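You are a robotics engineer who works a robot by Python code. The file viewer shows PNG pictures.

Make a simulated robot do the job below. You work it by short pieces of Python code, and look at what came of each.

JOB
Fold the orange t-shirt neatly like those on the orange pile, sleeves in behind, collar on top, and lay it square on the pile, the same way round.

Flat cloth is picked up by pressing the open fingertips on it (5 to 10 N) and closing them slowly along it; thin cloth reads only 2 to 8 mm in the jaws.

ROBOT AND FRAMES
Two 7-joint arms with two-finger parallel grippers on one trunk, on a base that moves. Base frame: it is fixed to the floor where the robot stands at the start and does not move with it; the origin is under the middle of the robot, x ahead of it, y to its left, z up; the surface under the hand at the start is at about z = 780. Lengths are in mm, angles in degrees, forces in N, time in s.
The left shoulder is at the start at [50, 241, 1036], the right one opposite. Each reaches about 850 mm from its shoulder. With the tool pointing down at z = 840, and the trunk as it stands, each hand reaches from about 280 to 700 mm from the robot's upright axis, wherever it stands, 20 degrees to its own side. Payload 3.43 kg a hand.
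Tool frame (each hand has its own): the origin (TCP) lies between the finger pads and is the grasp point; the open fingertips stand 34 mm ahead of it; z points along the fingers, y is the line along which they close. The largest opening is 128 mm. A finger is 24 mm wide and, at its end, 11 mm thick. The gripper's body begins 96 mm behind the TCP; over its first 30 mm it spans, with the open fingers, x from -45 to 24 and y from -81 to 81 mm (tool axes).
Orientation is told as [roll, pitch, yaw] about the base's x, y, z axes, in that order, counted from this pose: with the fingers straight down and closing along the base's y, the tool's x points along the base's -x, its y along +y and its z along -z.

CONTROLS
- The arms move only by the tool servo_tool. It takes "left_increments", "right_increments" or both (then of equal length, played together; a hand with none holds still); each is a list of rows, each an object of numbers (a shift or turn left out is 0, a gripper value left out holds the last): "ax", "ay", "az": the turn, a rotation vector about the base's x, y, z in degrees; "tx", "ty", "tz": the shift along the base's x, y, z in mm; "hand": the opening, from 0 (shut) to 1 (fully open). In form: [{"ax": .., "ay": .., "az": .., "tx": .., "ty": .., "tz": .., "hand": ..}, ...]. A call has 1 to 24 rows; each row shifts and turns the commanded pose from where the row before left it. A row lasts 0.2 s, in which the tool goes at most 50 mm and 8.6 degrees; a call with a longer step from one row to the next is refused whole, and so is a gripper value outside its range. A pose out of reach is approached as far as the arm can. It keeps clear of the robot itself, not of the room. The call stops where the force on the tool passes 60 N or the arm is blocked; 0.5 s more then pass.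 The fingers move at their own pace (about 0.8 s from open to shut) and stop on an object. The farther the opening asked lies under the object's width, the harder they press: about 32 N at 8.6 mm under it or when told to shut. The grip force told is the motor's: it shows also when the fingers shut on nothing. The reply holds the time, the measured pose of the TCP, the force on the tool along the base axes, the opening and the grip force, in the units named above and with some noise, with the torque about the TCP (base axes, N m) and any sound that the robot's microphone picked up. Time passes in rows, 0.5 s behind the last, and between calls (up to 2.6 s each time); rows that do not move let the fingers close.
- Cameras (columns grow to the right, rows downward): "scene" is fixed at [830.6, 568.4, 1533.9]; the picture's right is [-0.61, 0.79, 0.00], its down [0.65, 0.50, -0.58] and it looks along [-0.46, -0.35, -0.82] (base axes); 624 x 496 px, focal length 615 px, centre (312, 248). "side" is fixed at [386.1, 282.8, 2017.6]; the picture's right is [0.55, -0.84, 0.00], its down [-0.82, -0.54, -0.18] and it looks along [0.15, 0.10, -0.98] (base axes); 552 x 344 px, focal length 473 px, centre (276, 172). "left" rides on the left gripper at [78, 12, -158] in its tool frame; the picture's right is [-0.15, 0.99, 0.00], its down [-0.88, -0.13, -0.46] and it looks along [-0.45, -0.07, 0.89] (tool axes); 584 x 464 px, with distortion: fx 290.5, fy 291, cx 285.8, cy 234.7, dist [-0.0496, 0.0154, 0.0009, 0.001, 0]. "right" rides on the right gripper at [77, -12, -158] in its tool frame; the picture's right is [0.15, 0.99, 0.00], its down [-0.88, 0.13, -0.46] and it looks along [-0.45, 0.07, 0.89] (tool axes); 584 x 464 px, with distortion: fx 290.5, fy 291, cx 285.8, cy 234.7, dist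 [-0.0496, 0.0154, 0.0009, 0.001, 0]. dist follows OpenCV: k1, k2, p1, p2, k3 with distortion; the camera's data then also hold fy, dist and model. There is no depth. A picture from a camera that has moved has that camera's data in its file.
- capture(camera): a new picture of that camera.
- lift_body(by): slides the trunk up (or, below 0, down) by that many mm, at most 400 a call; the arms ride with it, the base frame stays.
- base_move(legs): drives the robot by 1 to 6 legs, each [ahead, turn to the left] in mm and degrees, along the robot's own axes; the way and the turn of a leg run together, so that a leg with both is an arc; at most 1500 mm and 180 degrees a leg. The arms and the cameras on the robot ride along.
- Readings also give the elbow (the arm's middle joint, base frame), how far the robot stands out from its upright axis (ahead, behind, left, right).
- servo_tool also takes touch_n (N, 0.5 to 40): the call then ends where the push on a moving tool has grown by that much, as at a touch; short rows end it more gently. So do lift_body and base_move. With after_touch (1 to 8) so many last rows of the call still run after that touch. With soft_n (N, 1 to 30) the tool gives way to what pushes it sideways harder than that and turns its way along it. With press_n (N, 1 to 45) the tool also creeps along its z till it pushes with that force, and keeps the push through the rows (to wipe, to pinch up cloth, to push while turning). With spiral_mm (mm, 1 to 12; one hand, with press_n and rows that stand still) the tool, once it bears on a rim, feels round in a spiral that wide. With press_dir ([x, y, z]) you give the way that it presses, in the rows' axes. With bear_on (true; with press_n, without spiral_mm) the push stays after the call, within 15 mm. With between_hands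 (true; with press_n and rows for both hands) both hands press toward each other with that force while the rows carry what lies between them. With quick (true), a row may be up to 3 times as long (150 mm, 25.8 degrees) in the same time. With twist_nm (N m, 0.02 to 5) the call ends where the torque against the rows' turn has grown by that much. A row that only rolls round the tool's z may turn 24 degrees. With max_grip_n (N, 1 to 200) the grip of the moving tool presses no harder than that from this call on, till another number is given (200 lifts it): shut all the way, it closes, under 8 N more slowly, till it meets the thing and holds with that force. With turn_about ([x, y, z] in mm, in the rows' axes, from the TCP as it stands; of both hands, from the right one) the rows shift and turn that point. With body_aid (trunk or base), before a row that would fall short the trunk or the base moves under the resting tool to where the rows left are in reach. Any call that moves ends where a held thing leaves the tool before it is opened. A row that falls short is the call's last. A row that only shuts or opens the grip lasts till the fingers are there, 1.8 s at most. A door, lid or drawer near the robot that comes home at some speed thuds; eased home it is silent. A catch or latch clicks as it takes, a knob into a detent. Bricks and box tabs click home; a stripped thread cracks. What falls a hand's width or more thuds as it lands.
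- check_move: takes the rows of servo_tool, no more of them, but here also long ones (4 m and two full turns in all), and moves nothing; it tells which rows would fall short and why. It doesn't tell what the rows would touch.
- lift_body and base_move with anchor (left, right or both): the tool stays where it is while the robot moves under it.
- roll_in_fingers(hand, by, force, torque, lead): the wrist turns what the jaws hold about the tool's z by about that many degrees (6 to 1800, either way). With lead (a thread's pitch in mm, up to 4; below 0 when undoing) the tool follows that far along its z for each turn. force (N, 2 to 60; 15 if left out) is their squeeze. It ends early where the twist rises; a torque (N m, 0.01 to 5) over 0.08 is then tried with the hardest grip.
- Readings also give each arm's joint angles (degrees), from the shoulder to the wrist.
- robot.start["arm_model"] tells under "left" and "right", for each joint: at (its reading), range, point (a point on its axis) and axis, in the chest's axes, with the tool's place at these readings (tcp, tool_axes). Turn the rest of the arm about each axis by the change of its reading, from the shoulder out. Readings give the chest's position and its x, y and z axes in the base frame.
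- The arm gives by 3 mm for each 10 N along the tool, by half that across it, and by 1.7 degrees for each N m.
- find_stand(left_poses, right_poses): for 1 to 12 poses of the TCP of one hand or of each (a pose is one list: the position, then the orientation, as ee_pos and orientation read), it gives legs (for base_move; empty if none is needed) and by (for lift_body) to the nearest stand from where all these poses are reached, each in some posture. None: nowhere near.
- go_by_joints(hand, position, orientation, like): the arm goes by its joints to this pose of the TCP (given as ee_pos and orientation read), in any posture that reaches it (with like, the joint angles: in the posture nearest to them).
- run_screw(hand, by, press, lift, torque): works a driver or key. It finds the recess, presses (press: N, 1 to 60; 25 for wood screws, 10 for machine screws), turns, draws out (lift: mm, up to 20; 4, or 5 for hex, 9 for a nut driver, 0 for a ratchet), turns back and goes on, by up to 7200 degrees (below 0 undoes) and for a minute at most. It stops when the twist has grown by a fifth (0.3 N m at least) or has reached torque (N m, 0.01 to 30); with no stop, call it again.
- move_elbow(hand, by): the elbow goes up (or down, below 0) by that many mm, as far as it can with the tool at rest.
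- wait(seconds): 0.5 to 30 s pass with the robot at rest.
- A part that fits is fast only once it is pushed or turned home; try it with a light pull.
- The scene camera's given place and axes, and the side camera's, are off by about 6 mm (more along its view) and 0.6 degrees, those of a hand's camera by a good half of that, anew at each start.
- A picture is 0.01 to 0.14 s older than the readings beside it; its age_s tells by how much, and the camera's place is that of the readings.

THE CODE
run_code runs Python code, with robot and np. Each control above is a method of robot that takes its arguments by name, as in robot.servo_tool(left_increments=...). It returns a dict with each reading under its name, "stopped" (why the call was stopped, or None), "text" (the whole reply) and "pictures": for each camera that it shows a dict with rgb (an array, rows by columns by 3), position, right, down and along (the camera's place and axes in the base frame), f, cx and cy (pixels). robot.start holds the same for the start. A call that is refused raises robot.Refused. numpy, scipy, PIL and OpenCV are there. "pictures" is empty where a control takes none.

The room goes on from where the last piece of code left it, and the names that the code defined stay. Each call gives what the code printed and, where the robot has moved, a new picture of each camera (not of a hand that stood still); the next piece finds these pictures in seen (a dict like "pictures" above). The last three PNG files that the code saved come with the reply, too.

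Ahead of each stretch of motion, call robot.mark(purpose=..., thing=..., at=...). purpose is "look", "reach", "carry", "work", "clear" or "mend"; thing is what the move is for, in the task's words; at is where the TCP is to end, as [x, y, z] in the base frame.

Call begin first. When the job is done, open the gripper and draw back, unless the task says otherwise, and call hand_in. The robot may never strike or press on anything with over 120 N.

Request:
begin()

```text
The code runs in /workdir/runs/start0.
clock: 0.0
left_ee_pos: [361.6, 415.8, 1017.7]
left_orientation: [0.0, 0.1, 0.1]
left_wrist_force: [0.0, 0.0, 0.0]
left_torque: [0.0, 0.0, 0.0]
left_grip_width: 128.1
left_grasp_force: 0.1
left_joint angles: [-4.8, 119.6, 23.1, 101.0, 122.8, -99.5, 21.3]
left_elbow: [82.0, 507.0, 1194.0]
right_ee_pos: [439.6, 31.1, 1054.3]
right_orientation: [0.0, 0.0, -0.1]
right_wrist_force: [0.0, 0.0, 0.0]
right_torque: [0.0, 0.0, 0.0]
right_grip_width: 128.1
right_grasp_force: 0.1
right_joint angles: [130.5, 0.2, -102.3, 63.7, -48.7, 98.3, -117.8]
right_elbow: [288.0, -223.0, 1234.0]
trunk travel left (down, up): [-207.0, 194.0]
robot x, y, heading: [2.4, 2.3, -0.0]
stands out: [480.0, 280.0, 580.0, 290.0]
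chest position: [-0.0, -0.0, 1035.8]
chest axes: [[1.0, 0.0, 0.0], [0.0, 1.0, 0.0], [0.0, 0.0, 1.0]]
at 0 s; pictures: scene, right, left, side
```

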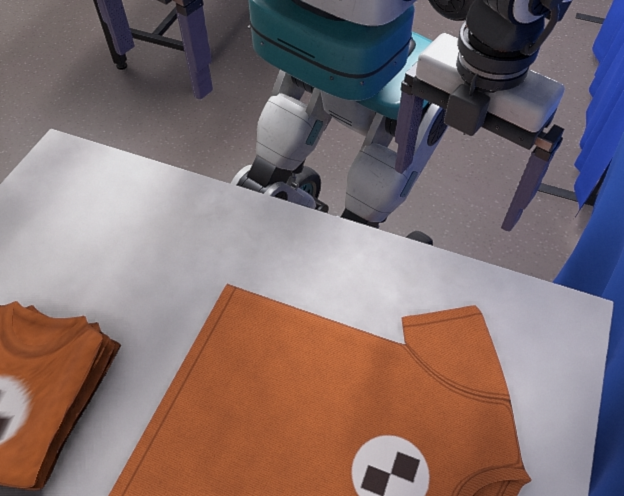

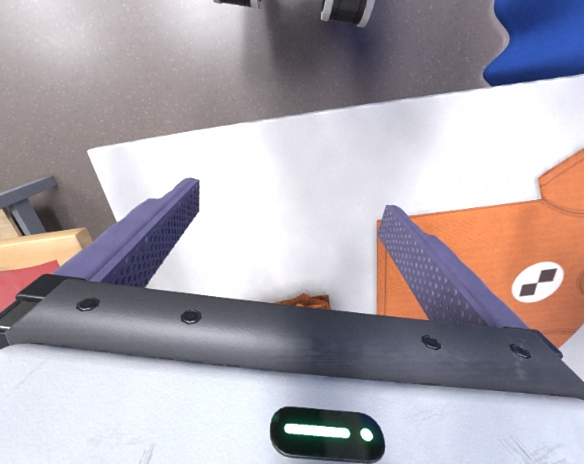

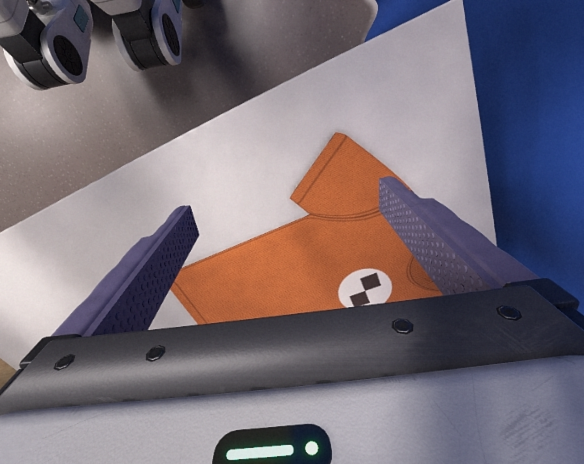

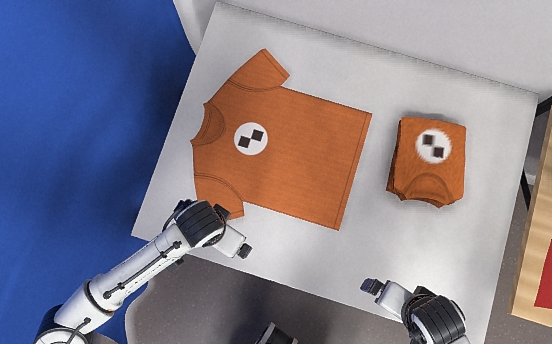

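```python
import cv2, numpy as np
from PIL import Image
print(robot.start.keys())
P=robot.start['pictures']
for k,v in P.items():
    print(k,{a:(b if a!='rgb' else b.shape) for a,b in v.items()})
def save(img,name,s=1):
    if s!=1: img=cv2.resize(img,None,fx=s,fy=s,interpolation=cv2.INTER_CUBIC)
    Image.fromarray(img).save(name)
save(P['side']['rgb'],'side.png',3)
save(P['scene']['rgb'],'scene.png',2)
print(robot.start['arm_model'])
```

```text
dict_keys(['stopped', 'text', 'clock', 'left_ee_pos', 'left_orientation', 'left_wrist_force', 'left_torque', 'left_grip_width', 'left_grasp_force', 'left_joint angles', 'left_elbow', 'right_ee_pos', 'right_orientation', 'right_wrist_force', 'right_torque', 'right_grip_width', 'right_grasp_force', 'right_joint angles', 'right_elbow', 'trunk travel left (down, up)', 'robot x, y, heading', 'stands out', 'chest position', 'chest axes', 'pictures', 'arm_model'])
scene {'position': array([ 830.6,  568.4, 1533.9]), 'right': array([-0.6082,  0.7938,  0.    ]), 'down': array([ 0.6487,  0.497 , -0.5764]), 'along': array([-0.4575, -0.3505, -0.8172]), 'f': 614.7, 'cx': 312.0, 'cy': 248.0, 'age_s': 0.082, 'rgb': (496, 624, 3)}
right {'position': array([ 362.1,   19.9, 1211.8]), 'right': array([-0.1446,  0.9894,  0.0011]), 'down': array([0.8809, 0.1282, 0.4556]), 'along': array([ 0.4506,  0.0667, -0.8902]), 'f': 290.5, 'cx': 285.8, 'cy': 234.7, 'fy': 291.0, 'dist': array([-0.0496,  0.0154,  0.0009,  0.001 ,  0.    ]), 'model': 'radial', 'age_s': 0.036, 'rgb': (464, 584, 3)}
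left {'position': array([ 284.5,  427.1, 1176.3]), 'right': array([ 0.145 ,  0.9895, -0.    ]), 'down': array([ 0.8813, -0.1292,  0.4545]), 'along': array([ 0.4497, -0.0659, -0.8907]), 'f': 290.5, 'cx': 285.8, 'cy': 234.7, 'fy': 291.0, 'dist': array([-0.0496,  0.0154,  0.0009,  0.001 ,  0.    ]), 'model': 'radial', 'age_s': 0.045, 'rgb': (464, 584, 3)}
side {'position': array([ 386.1,  282.8, 2017.6]), 'right': array([ 0.5486, -0.8361,  0.    ]), 'down': array([-0.8222, -0.5395, -0.1812]), 'along': array([ 0.1515,  0.0994, -0.9834]), 'f': 472.6, 'cx': 276.0, 'cy': 172.0, 'age_s': 0.103, 'rgb': (344, 552, 3)}
{'left': {'at': [-4.76, 119.63, 23.11, 101.05, 122.83, -99.51, 21.33], 'range': [[-66.0, 170.0], [-23.0, 147.0], [-147.0, 147.0], [2.0, 144.0], [-164.0, 164.0], [-115.0, 115.0], [-172.0, 172.0]], 'point': [[50.0, 176.7, 0.0], [50.0, 241.1, 0.0], [53.8, 322.0, 45.8], [81.6, 506.7, 158.0], [174.3, 488.8, 184.5], [361.9, 415.9, 218.0], [361.8, 415.9, 163.0]], 'axis': [[0.0, -1.0, 0.0], [0.9966, 0.0, -0.083], [-0.041, -0.8692, -0.4928], [0.3248, 0.4548, -0.8293], [-0.9195, 0.357, -0.1643], [-0.3621, -0.9322, 0.0008], [0.0012, 0.0004, 1.0]], 'slides': [False, False, False, False, False, False, False], 'tcp': [361.6, 415.8, -18.0], 'tool_axes': [[-1.0, -0.0018, 0.0012], [-0.0018, 1.0, -0.0004], [-0.0012, -0.0004, -1.0]]}, 'right': {'at': [130.52, 0.19, -102.3, 63.74, -48.67, 98.28, -117.79], 'range': [[-66.0, 170.0], [-23.0, 147.0], [-147.0, 147.0], [2.0, 144.0], [-164.0, 164.0], [-115.0, 115.0], [-172.0, 172.0]], 'point': [[50.0, -176.8, 0.0], [50.0, -241.2, 0.0], [120.7, -241.5, 60.4], [288.5, -222.7, 198.2], [345.3, -147.4, 225.1], [439.7, 31.1, 254.6], [439.6, 31.1, 199.6]], 'axis': [[0.0, -1.0, 0.0], [0.6497, 0.0, -0.7602], [0.7601, -0.0034, 0.6497], [-0.6343, 0.213,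 0.7432], [0.4627, 0.8747, 0.1442], [-0.884, 0.4675, 0.0002], [-0.0001, 0.0003, -1.0]], 'slides': [False, False, False, False, False, False, False], 'tcp': [439.6, 31.1, 18.6], 'tool_axes': [[-1.0, 0.0015, 0.0001], [0.0015, 1.0, 0.0003], [-0.0001, 0.0003, -1.0]]}}
at 0 s; pictures: side.png, scene.png
```

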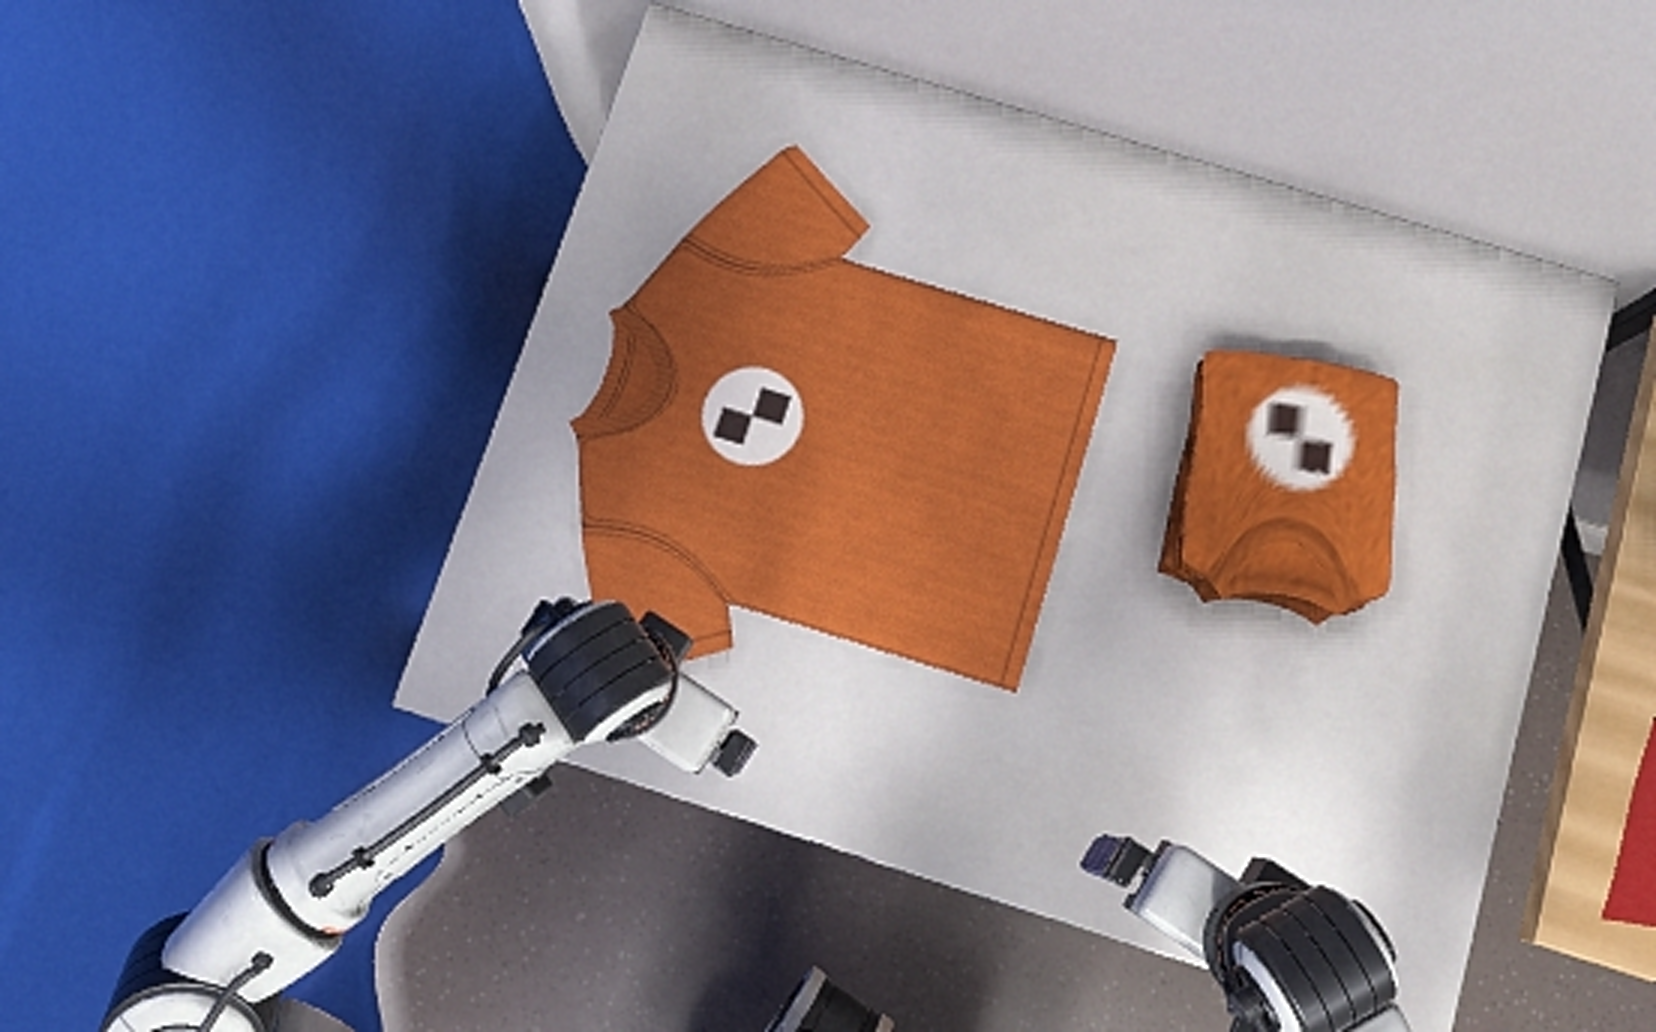

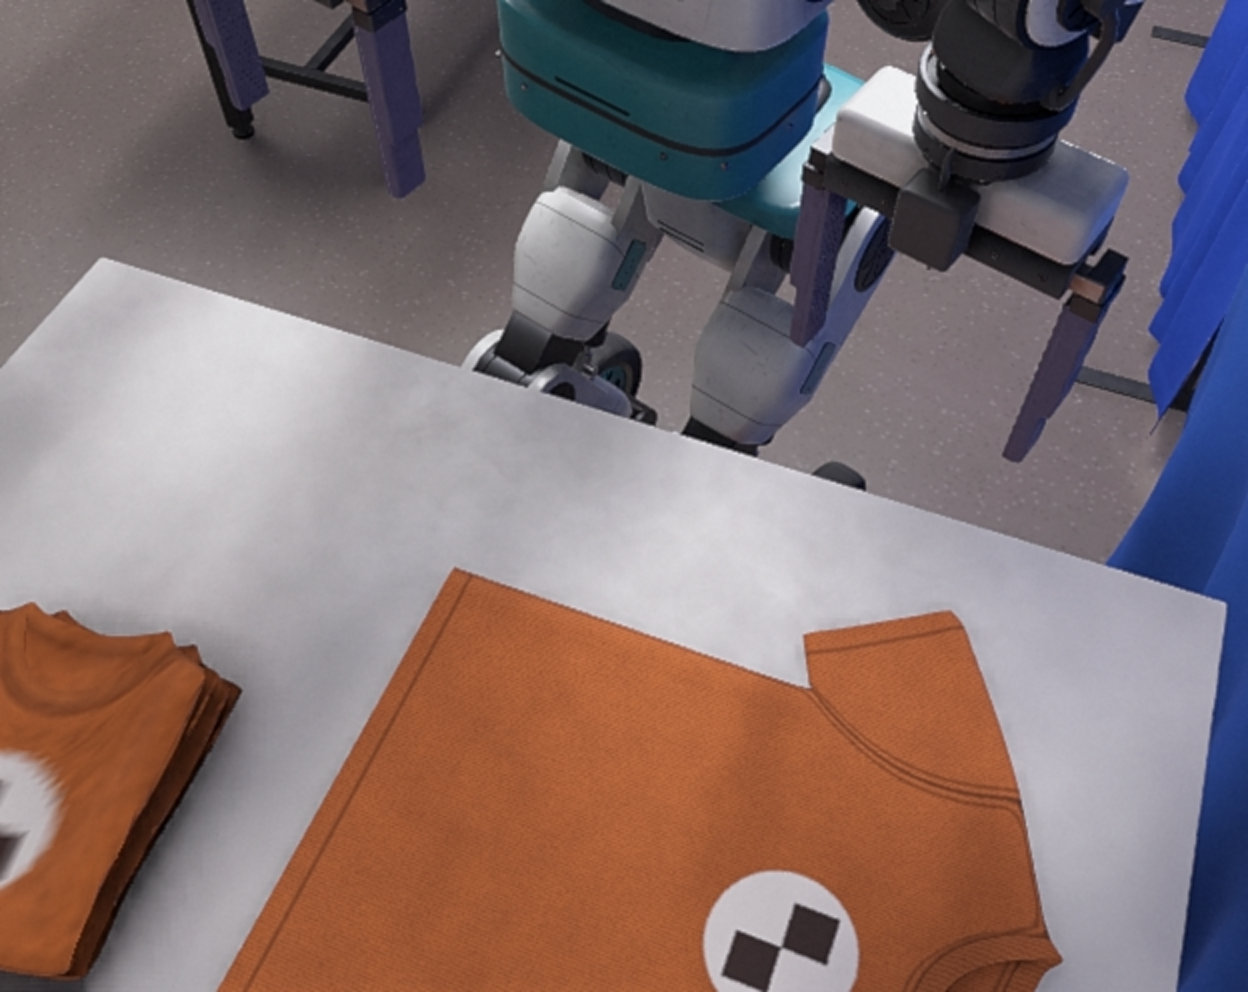

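```python
def proj(c,X):
    X=np.asarray(X,float); d=X-c['position']
    x=d@c['right']; y=d@c['down']; z=d@c['along']
    u=x/z; v=y/z
    if 'dist' in c:
        k1,k2,p1,p2,k3=c['dist']; r2=u*u+v*v
        g=1+k1*r2+k2*r2*r2+k3*r2**3
        u,v=u*g+2*p1*u*v+p2*(r2+2*u*u), v*g+p1*(r2+2*v*v)+2*p2*u*v
    return np.stack([c['cx']+c['f']*u,c['cy']+c.get('fy',c['f'])*v],-1),z
def ray(c,uv):
    uv=np.asarray(uv,float)
    if 'dist' in c:
        K=np.array([[c['f'],0,c['cx']],[0,c['fy'],c['cy']],[0,0,1]])
        n=cv2.undistortPoints(uv.reshape(-1,1,2),K,np.array(c['dist'])).reshape(2)
    else: n=np.array([(uv[0]-c['cx'])/c['f'],(uv[1]-c['cy'])/c['f']])
    d=n[0]*c['right']+n[1]*c['down']+c['along']
    return d/np.linalg.norm(d)
def onz(c,uv,z=780):
    d=ray(c,uv); t=(z-c['position'][2])/d[2]
    return c['position']+t*d
def tri(obs):
    A=np.zeros((3,3));b=np.zeros(3)
    for c,uv in obs:
        d=ray(c,uv);M=np.eye(3)-np.outer(d,d);A+=M;b+=M@c['position']
    X=np.linalg.solve(A,b)
    return X,[np.round(proj(c,X)[0]-uv,1) for c,uv in obs]
def topdown(c,z=780,xr=(100,1200),yr=(-500,800),s=1.0,grid=100):
    xs=np.arange(xr[1],xr[0],-1/s); ys=np.arange(yr[1],yr[0],-1/s)
    X,Y=np.meshgrid(xs,ys,indexing='ij')
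    uv,zz=proj(c,np.stack([X,Y,np.full_like(X,z)],-1))
    uv[zz<=0]=-100
    im=cv2.remap(c['rgb'],uv[...,0].astype(np.float32),uv[...,1].astype(np.float32),cv2.INTER_CUBIC).copy()
    if grid:
        for x in range(int(np.ceil(xr[0]/grid))*grid,xr[1]+1,grid):
            r=int((xr[1]-x)*s); cv2.line(im,(0,r),(im.shape[1],r),(0,200,0),1); cv2.putText(im,str(x),(2,r-2),0,0.45,(255,255,0),1)
        for y in range(int(np.ceil(yr[0]/grid))*grid,yr[1]+1,grid):
            q=int((yr[1]-y)*s); cv2.line(im,(q,0),(q,im.shape[0]),(0,200,0),1); cv2.putText(im,str(y),(q+2,14),0,0.45,(255,255,0),1)
    return im
save(topdown(P['side']),'td_side.png')
save(topdown(P['scene']),'td_scene.png')
save(topdown(P['left']),'td_left.png')
```

```text
at 0 s; pictures: td_side.png, td_scene.png, td_left.png
```

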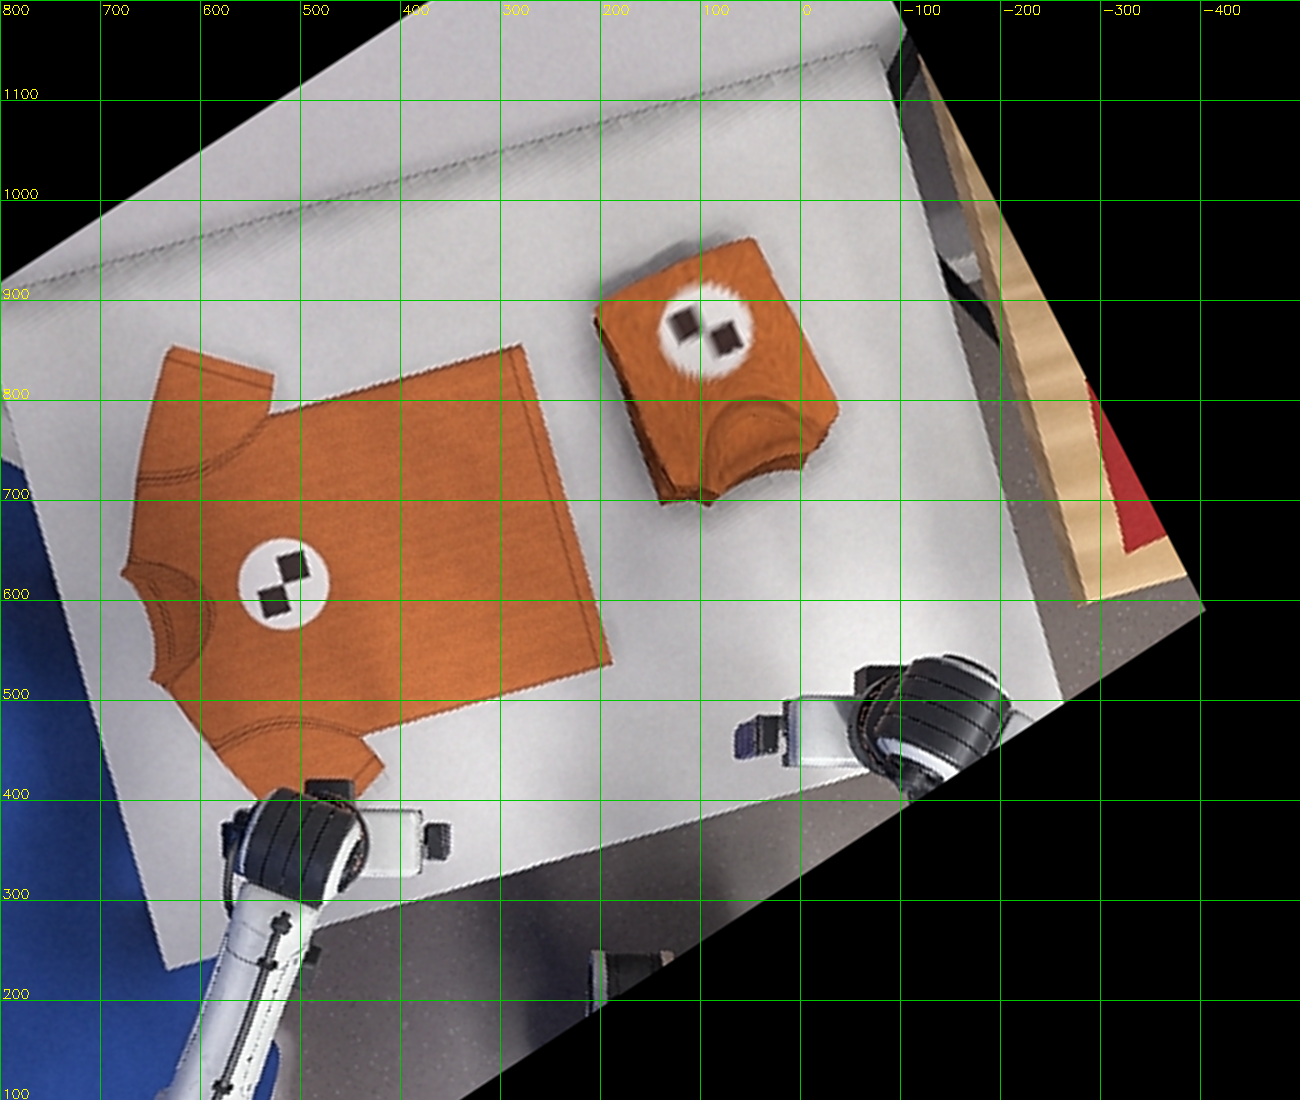

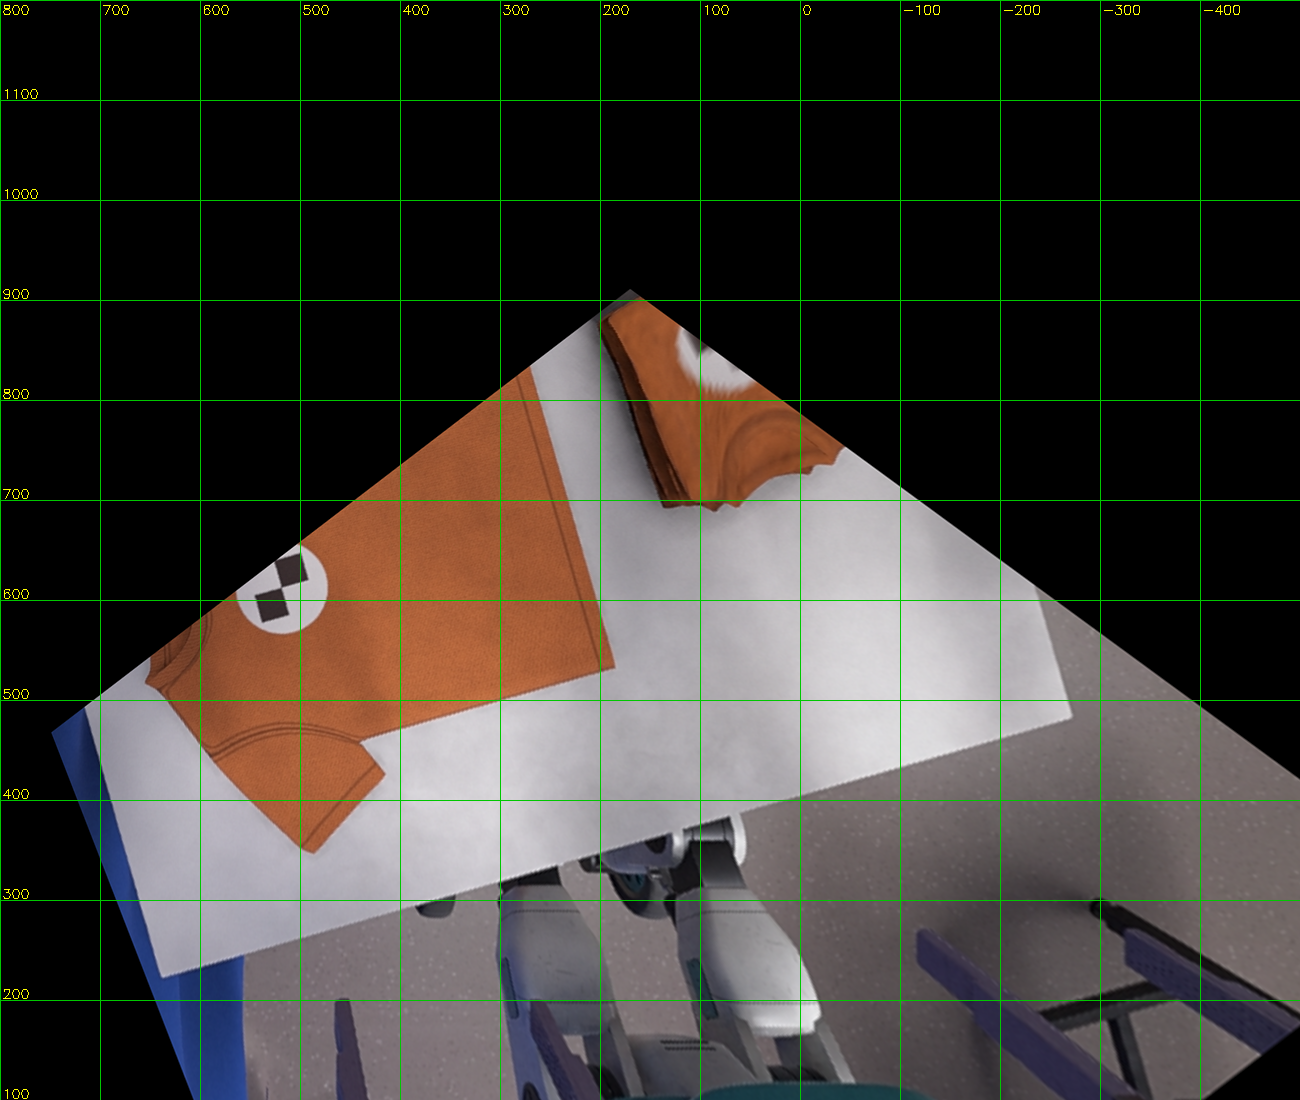

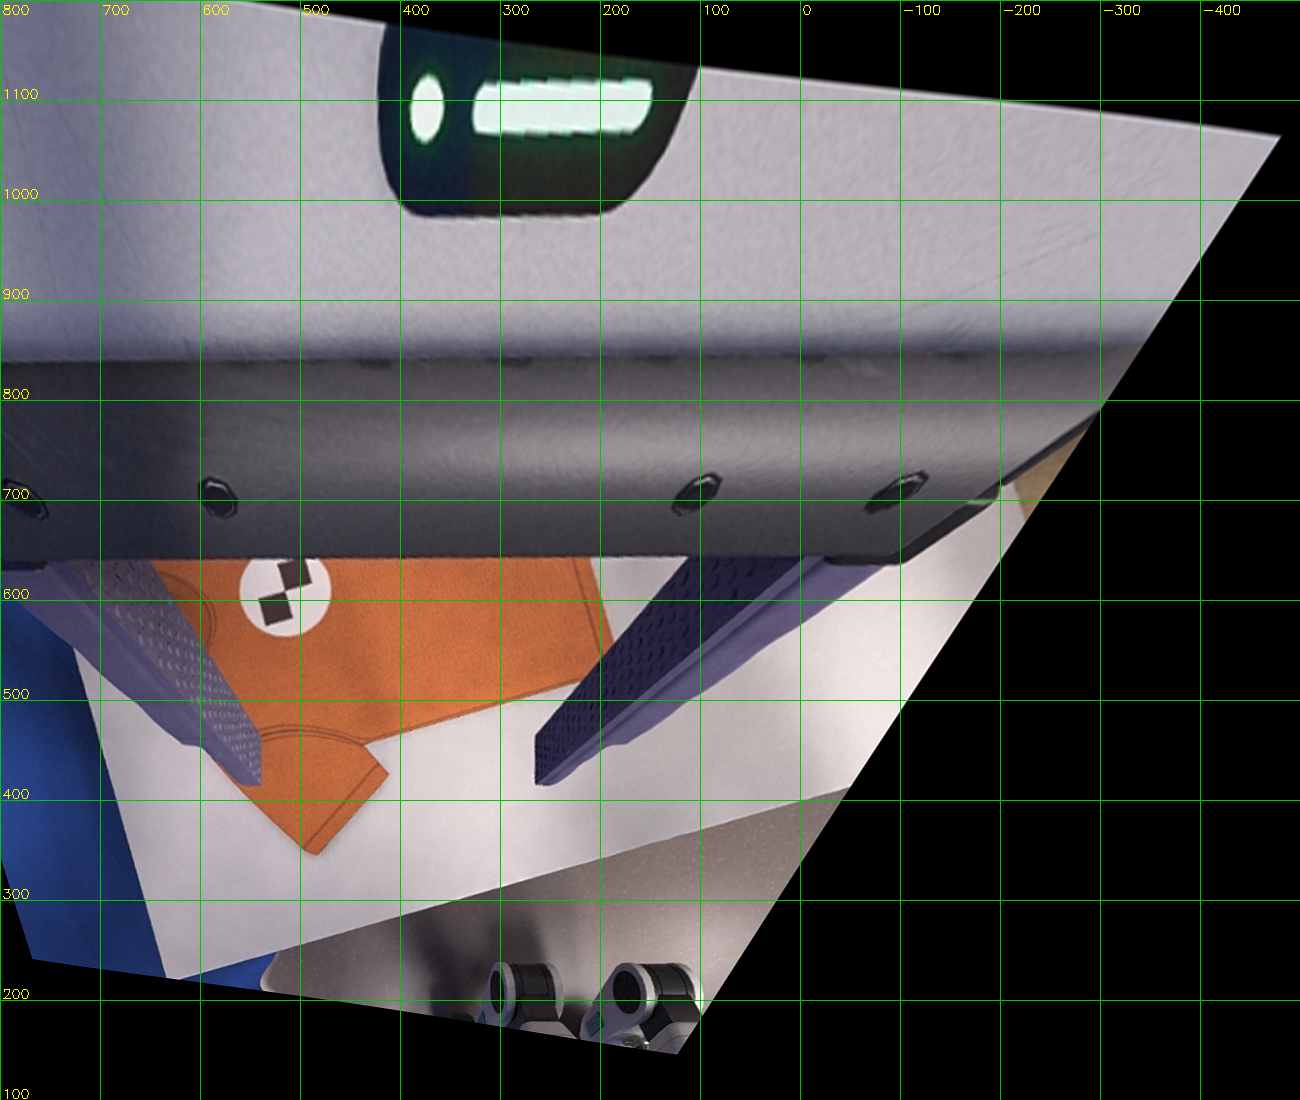

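```python
def cap(name,n=1):
    acc=None
    for i in range(n):
        r=robot.capture(camera=name)
        c=dict(r['pictures'][name])
        acc=c['rgb'].astype(float) if acc is None else acc+c['rgb']
    c['rgb']=(acc/n).round().astype(np.uint8)
    return c
A={k:cap(k,4) for k in ['side','scene','left','right']}
save(A['left']['rgb'],'l.png',2.5)
save(A['right']['rgb'],'r.png',2.5)
save(A['side']['rgb'][100:225,370:490],'pile.png',9)
```

```text
at 0 s; pictures: l.png, r.png, pile.png
```

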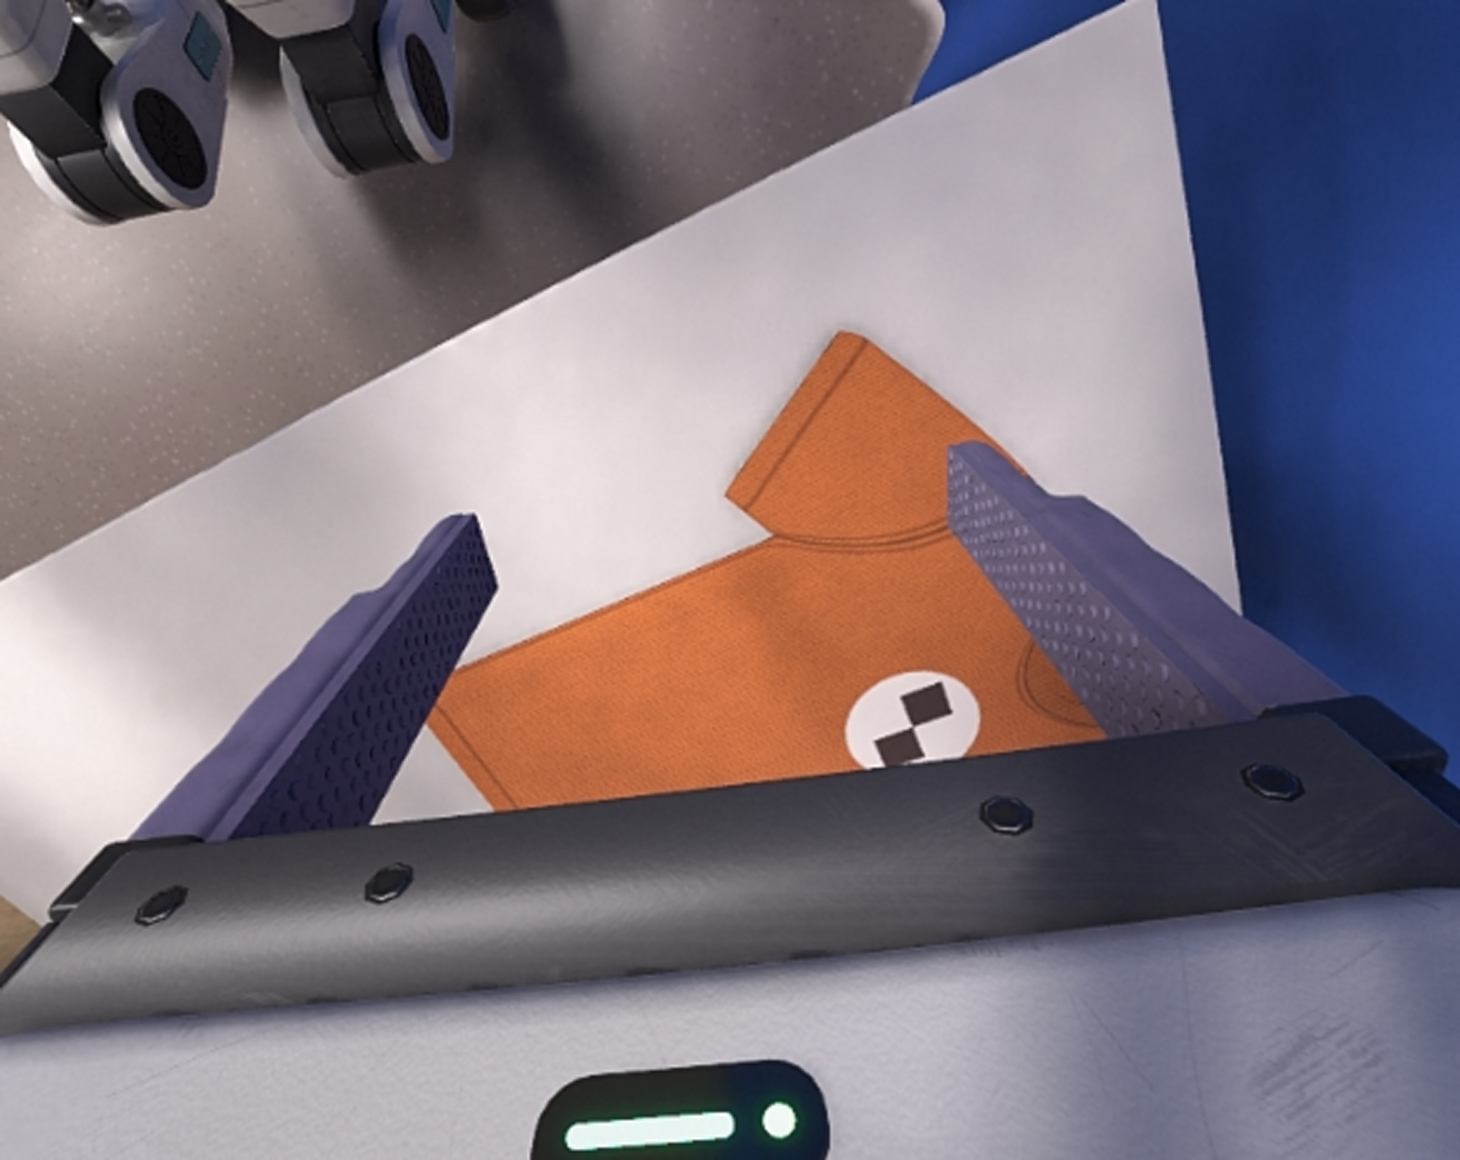

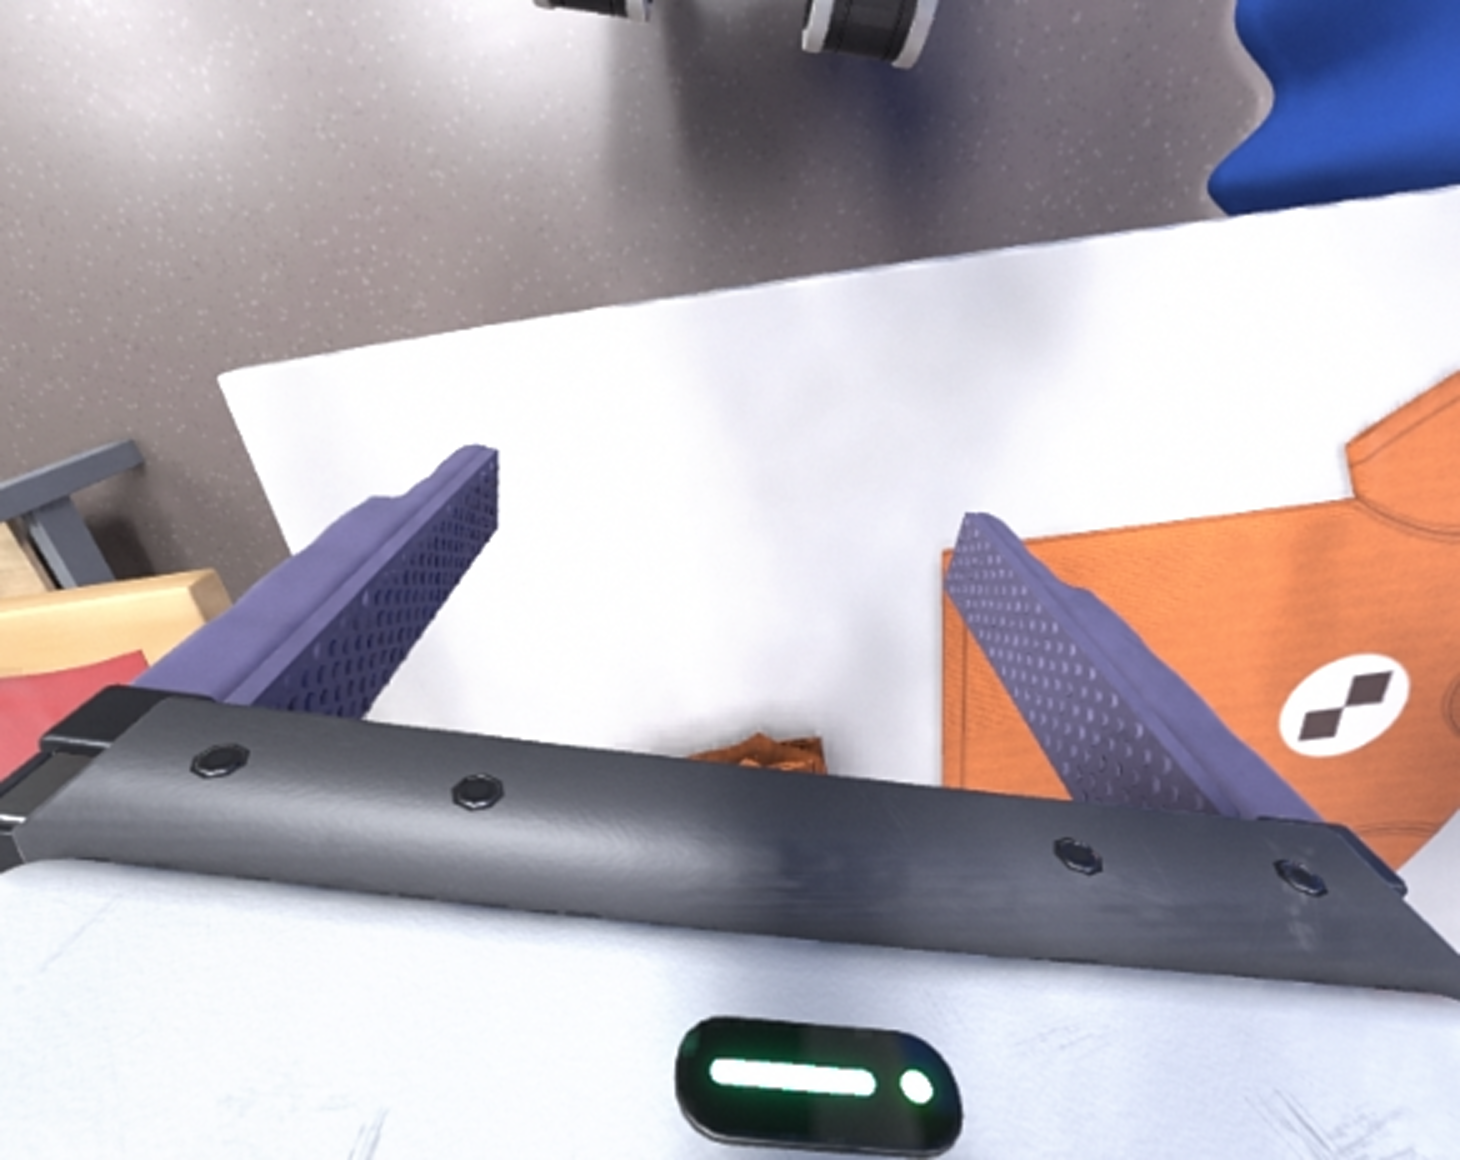

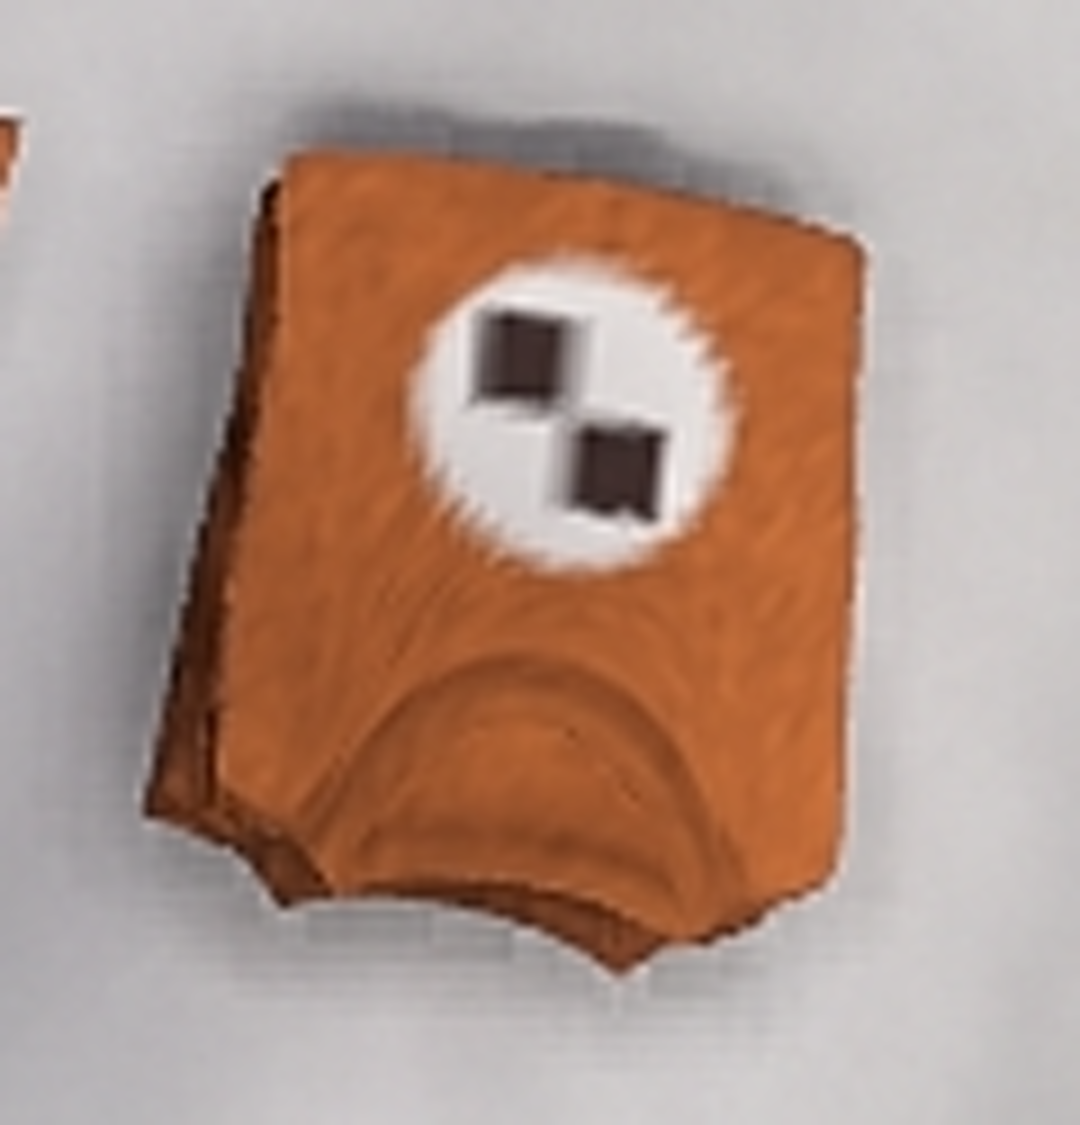

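```python
TH=np.radians(15.9)
U=np.array([np.cos(TH),np.sin(TH),0]);V=np.array([-np.sin(TH),np.cos(TH),0]);Z=np.array([0,0,1.])
def B(u,v,z=780): return u*U+v*V+z*Z
def T(X): X=np.asarray(X,float); return np.array([X@U,X@V,X[2]])
def tdv(c,z=780,ur=(330,1100),vr=(-420,600),s=1.3,grid=50):
    us=np.arange(ur[1],ur[0],-1/s); vs=np.arange(vr[1],vr[0],-1/s)
    Uu,Vv=np.meshgrid(us,vs,indexing='ij')
    X=Uu[...,None]*U+Vv[...,None]*V+z*Z
    uv,zz=proj(c,X); uv[zz<=0]=-100
    if 'dist' in c:
        d=X-c['position']; bad=(np.hypot(d@c['right'],d@c['down'])>1.6*zz); uv[bad]=-100
    im=cv2.remap(c['rgb'],uv[...,0].astype(np.float32),uv[...,1].astype(np.float32),cv2.INTER_CUBIC).copy()
    if grid:
        ov=im.copy()
        for x in range(int(np.ceil(ur[0]/grid))*grid,ur[1]+1,grid):
            r=int(round((ur[1]-x)*s)); cv2.line(ov,(0,r),(im.shape[1],r),(0,255,0),1)
        for y in range(int(np.ceil(vr[0]/grid))*grid,vr[1]+1,grid):
            q=int(round((vr[1]-y)*s)); cv2.line(ov,(q,0),(q,im.shape[0]),(0,255,0),1)
        im=cv2.addWeighted(ov,0.35,im,0.65,0)
        for x in range(int(np.ceil(ur[0]/grid))*grid,ur[1]+1,grid):
            cv2.putText(im,str(x),(2,int((ur[1]-x)*s)+4),0,0.45,(0,0,0),3);cv2.putText(im,str(x),(2,int((ur[1]-x)*s)+4),0,0.45,(255,255,0),1)
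        for y in range(int(np.ceil(vr[0]/grid))*grid,vr[1]+1,grid):
            cv2.putText(im,str(y),(int((vr[1]-y)*s)-14,14),0,0.45,(0,0,0),3);cv2.putText(im,str(y),(int((vr[1]-y)*s)-14,14),0,0.45,(255,255,0),1)
    return im
S,C,L,R=A['side'],A['scene'],A['left'],A['right']
def pp(x,y): return np.array([370+(x+.5)/9-.5,100+(y+.5)/9-.5])
for nm,o in {
 'pile collar tip L':[(S,pp(335,893)),(C,np.array([170,632])/2)],
 'pile collar tip R':[(S,pp(680,942)),(C,np.array([32,603])/2)],
 'pile shoulder L':[(S,pp(222,785)),(C,np.array([207,672])/2)],
 'pile bottom sh L':[(S,pp(145,812)),(C,np.array([241,689])/2),(R,np.array([822,738])/2.5)],
 'hem corner':[(S,np.array([1017,692])/3-.33),(C,np.array([455,568])/2-.25),(R,np.array([943,549])/2.5-.3)],
 'logo':[(S,np.array([752,416])/3-.33),(C,np.array([782,947])/2-.25),(R,np.array([1345,706])/2.5-.3),(L,np.array([912,727])/2.5-.3)],
 'tablecorner':[(S,np.array([394,706])/3-.33),(C,np.array([1226,602])/2-.25)],
 'curtain':[(L,np.array([945,15])/2.5),(R,np.array([1235,20])/2.5)],
 'lknee':[(L,np.array([400,170])/2.5),(R,np.array([860,62])/2.5)],
 }.items():
    X,e=tri(o); print(nm,X.round(0),T(X).round(0),e)
save(tdv(S),'a.png')
save(tdv(S,z=0,ur=(-400,1400),vr=(-600,1300),s=0.55,grid=100),'b.png')
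save(tdv(R,z=0,ur=(-400,1400),vr=(-600,1300),s=0.55,grid=100),'c.png')
```

```text
pile collar tip L [698.  85. 811.] [ 695. -109.  811.] [array([ 0.1, -0. ]), array([0.2, 0. ])]
pile collar tip R [740.  -4. 813.] [ 711. -207.  813.] [array([ 0.4, -0.1]), array([0.8, 0. ])]
pile shoulder L [705. 130. 816.] [713. -68. 816.] [array([-0.4,  0.1]), array([-0.8,  0.1])]
pile bottom sh L [692. 143. 789.] [705. -52. 789.] [array([-1.3, -0.2]), array([ 2. , -0.3]), array([-2.8,  1.5])]
hem corner [534. 190. 786.] [565.  36. 786.] [array([-1.5,  0.4]), array([ 1.1, -0.5]), array([-2.7,  2.2])]
logo [610. 518. 785.] [729. 331. 785.] [array([-1.9,  0.8]), array([ 0.6, -3. ]), array([-5.7,  0.5]), array([2.8, 2.2])]
tablecorner [231. 634. 788.] [395. 546. 788.] [array([-1.6, -0.5]), array([-3.3, -0.5])]
curtain [  14.  781. -124.] [ 228.  747. -124.] [array([ -5.8, -14.3]), array([-0.7, 15.3])]
lknee [201. 136. 389.] [230.  76. 389.] [array([1.3, 2.9]), array([ 0.3, -3.3])]
at 0 s; pictures: a.png, b.png, c.png
```

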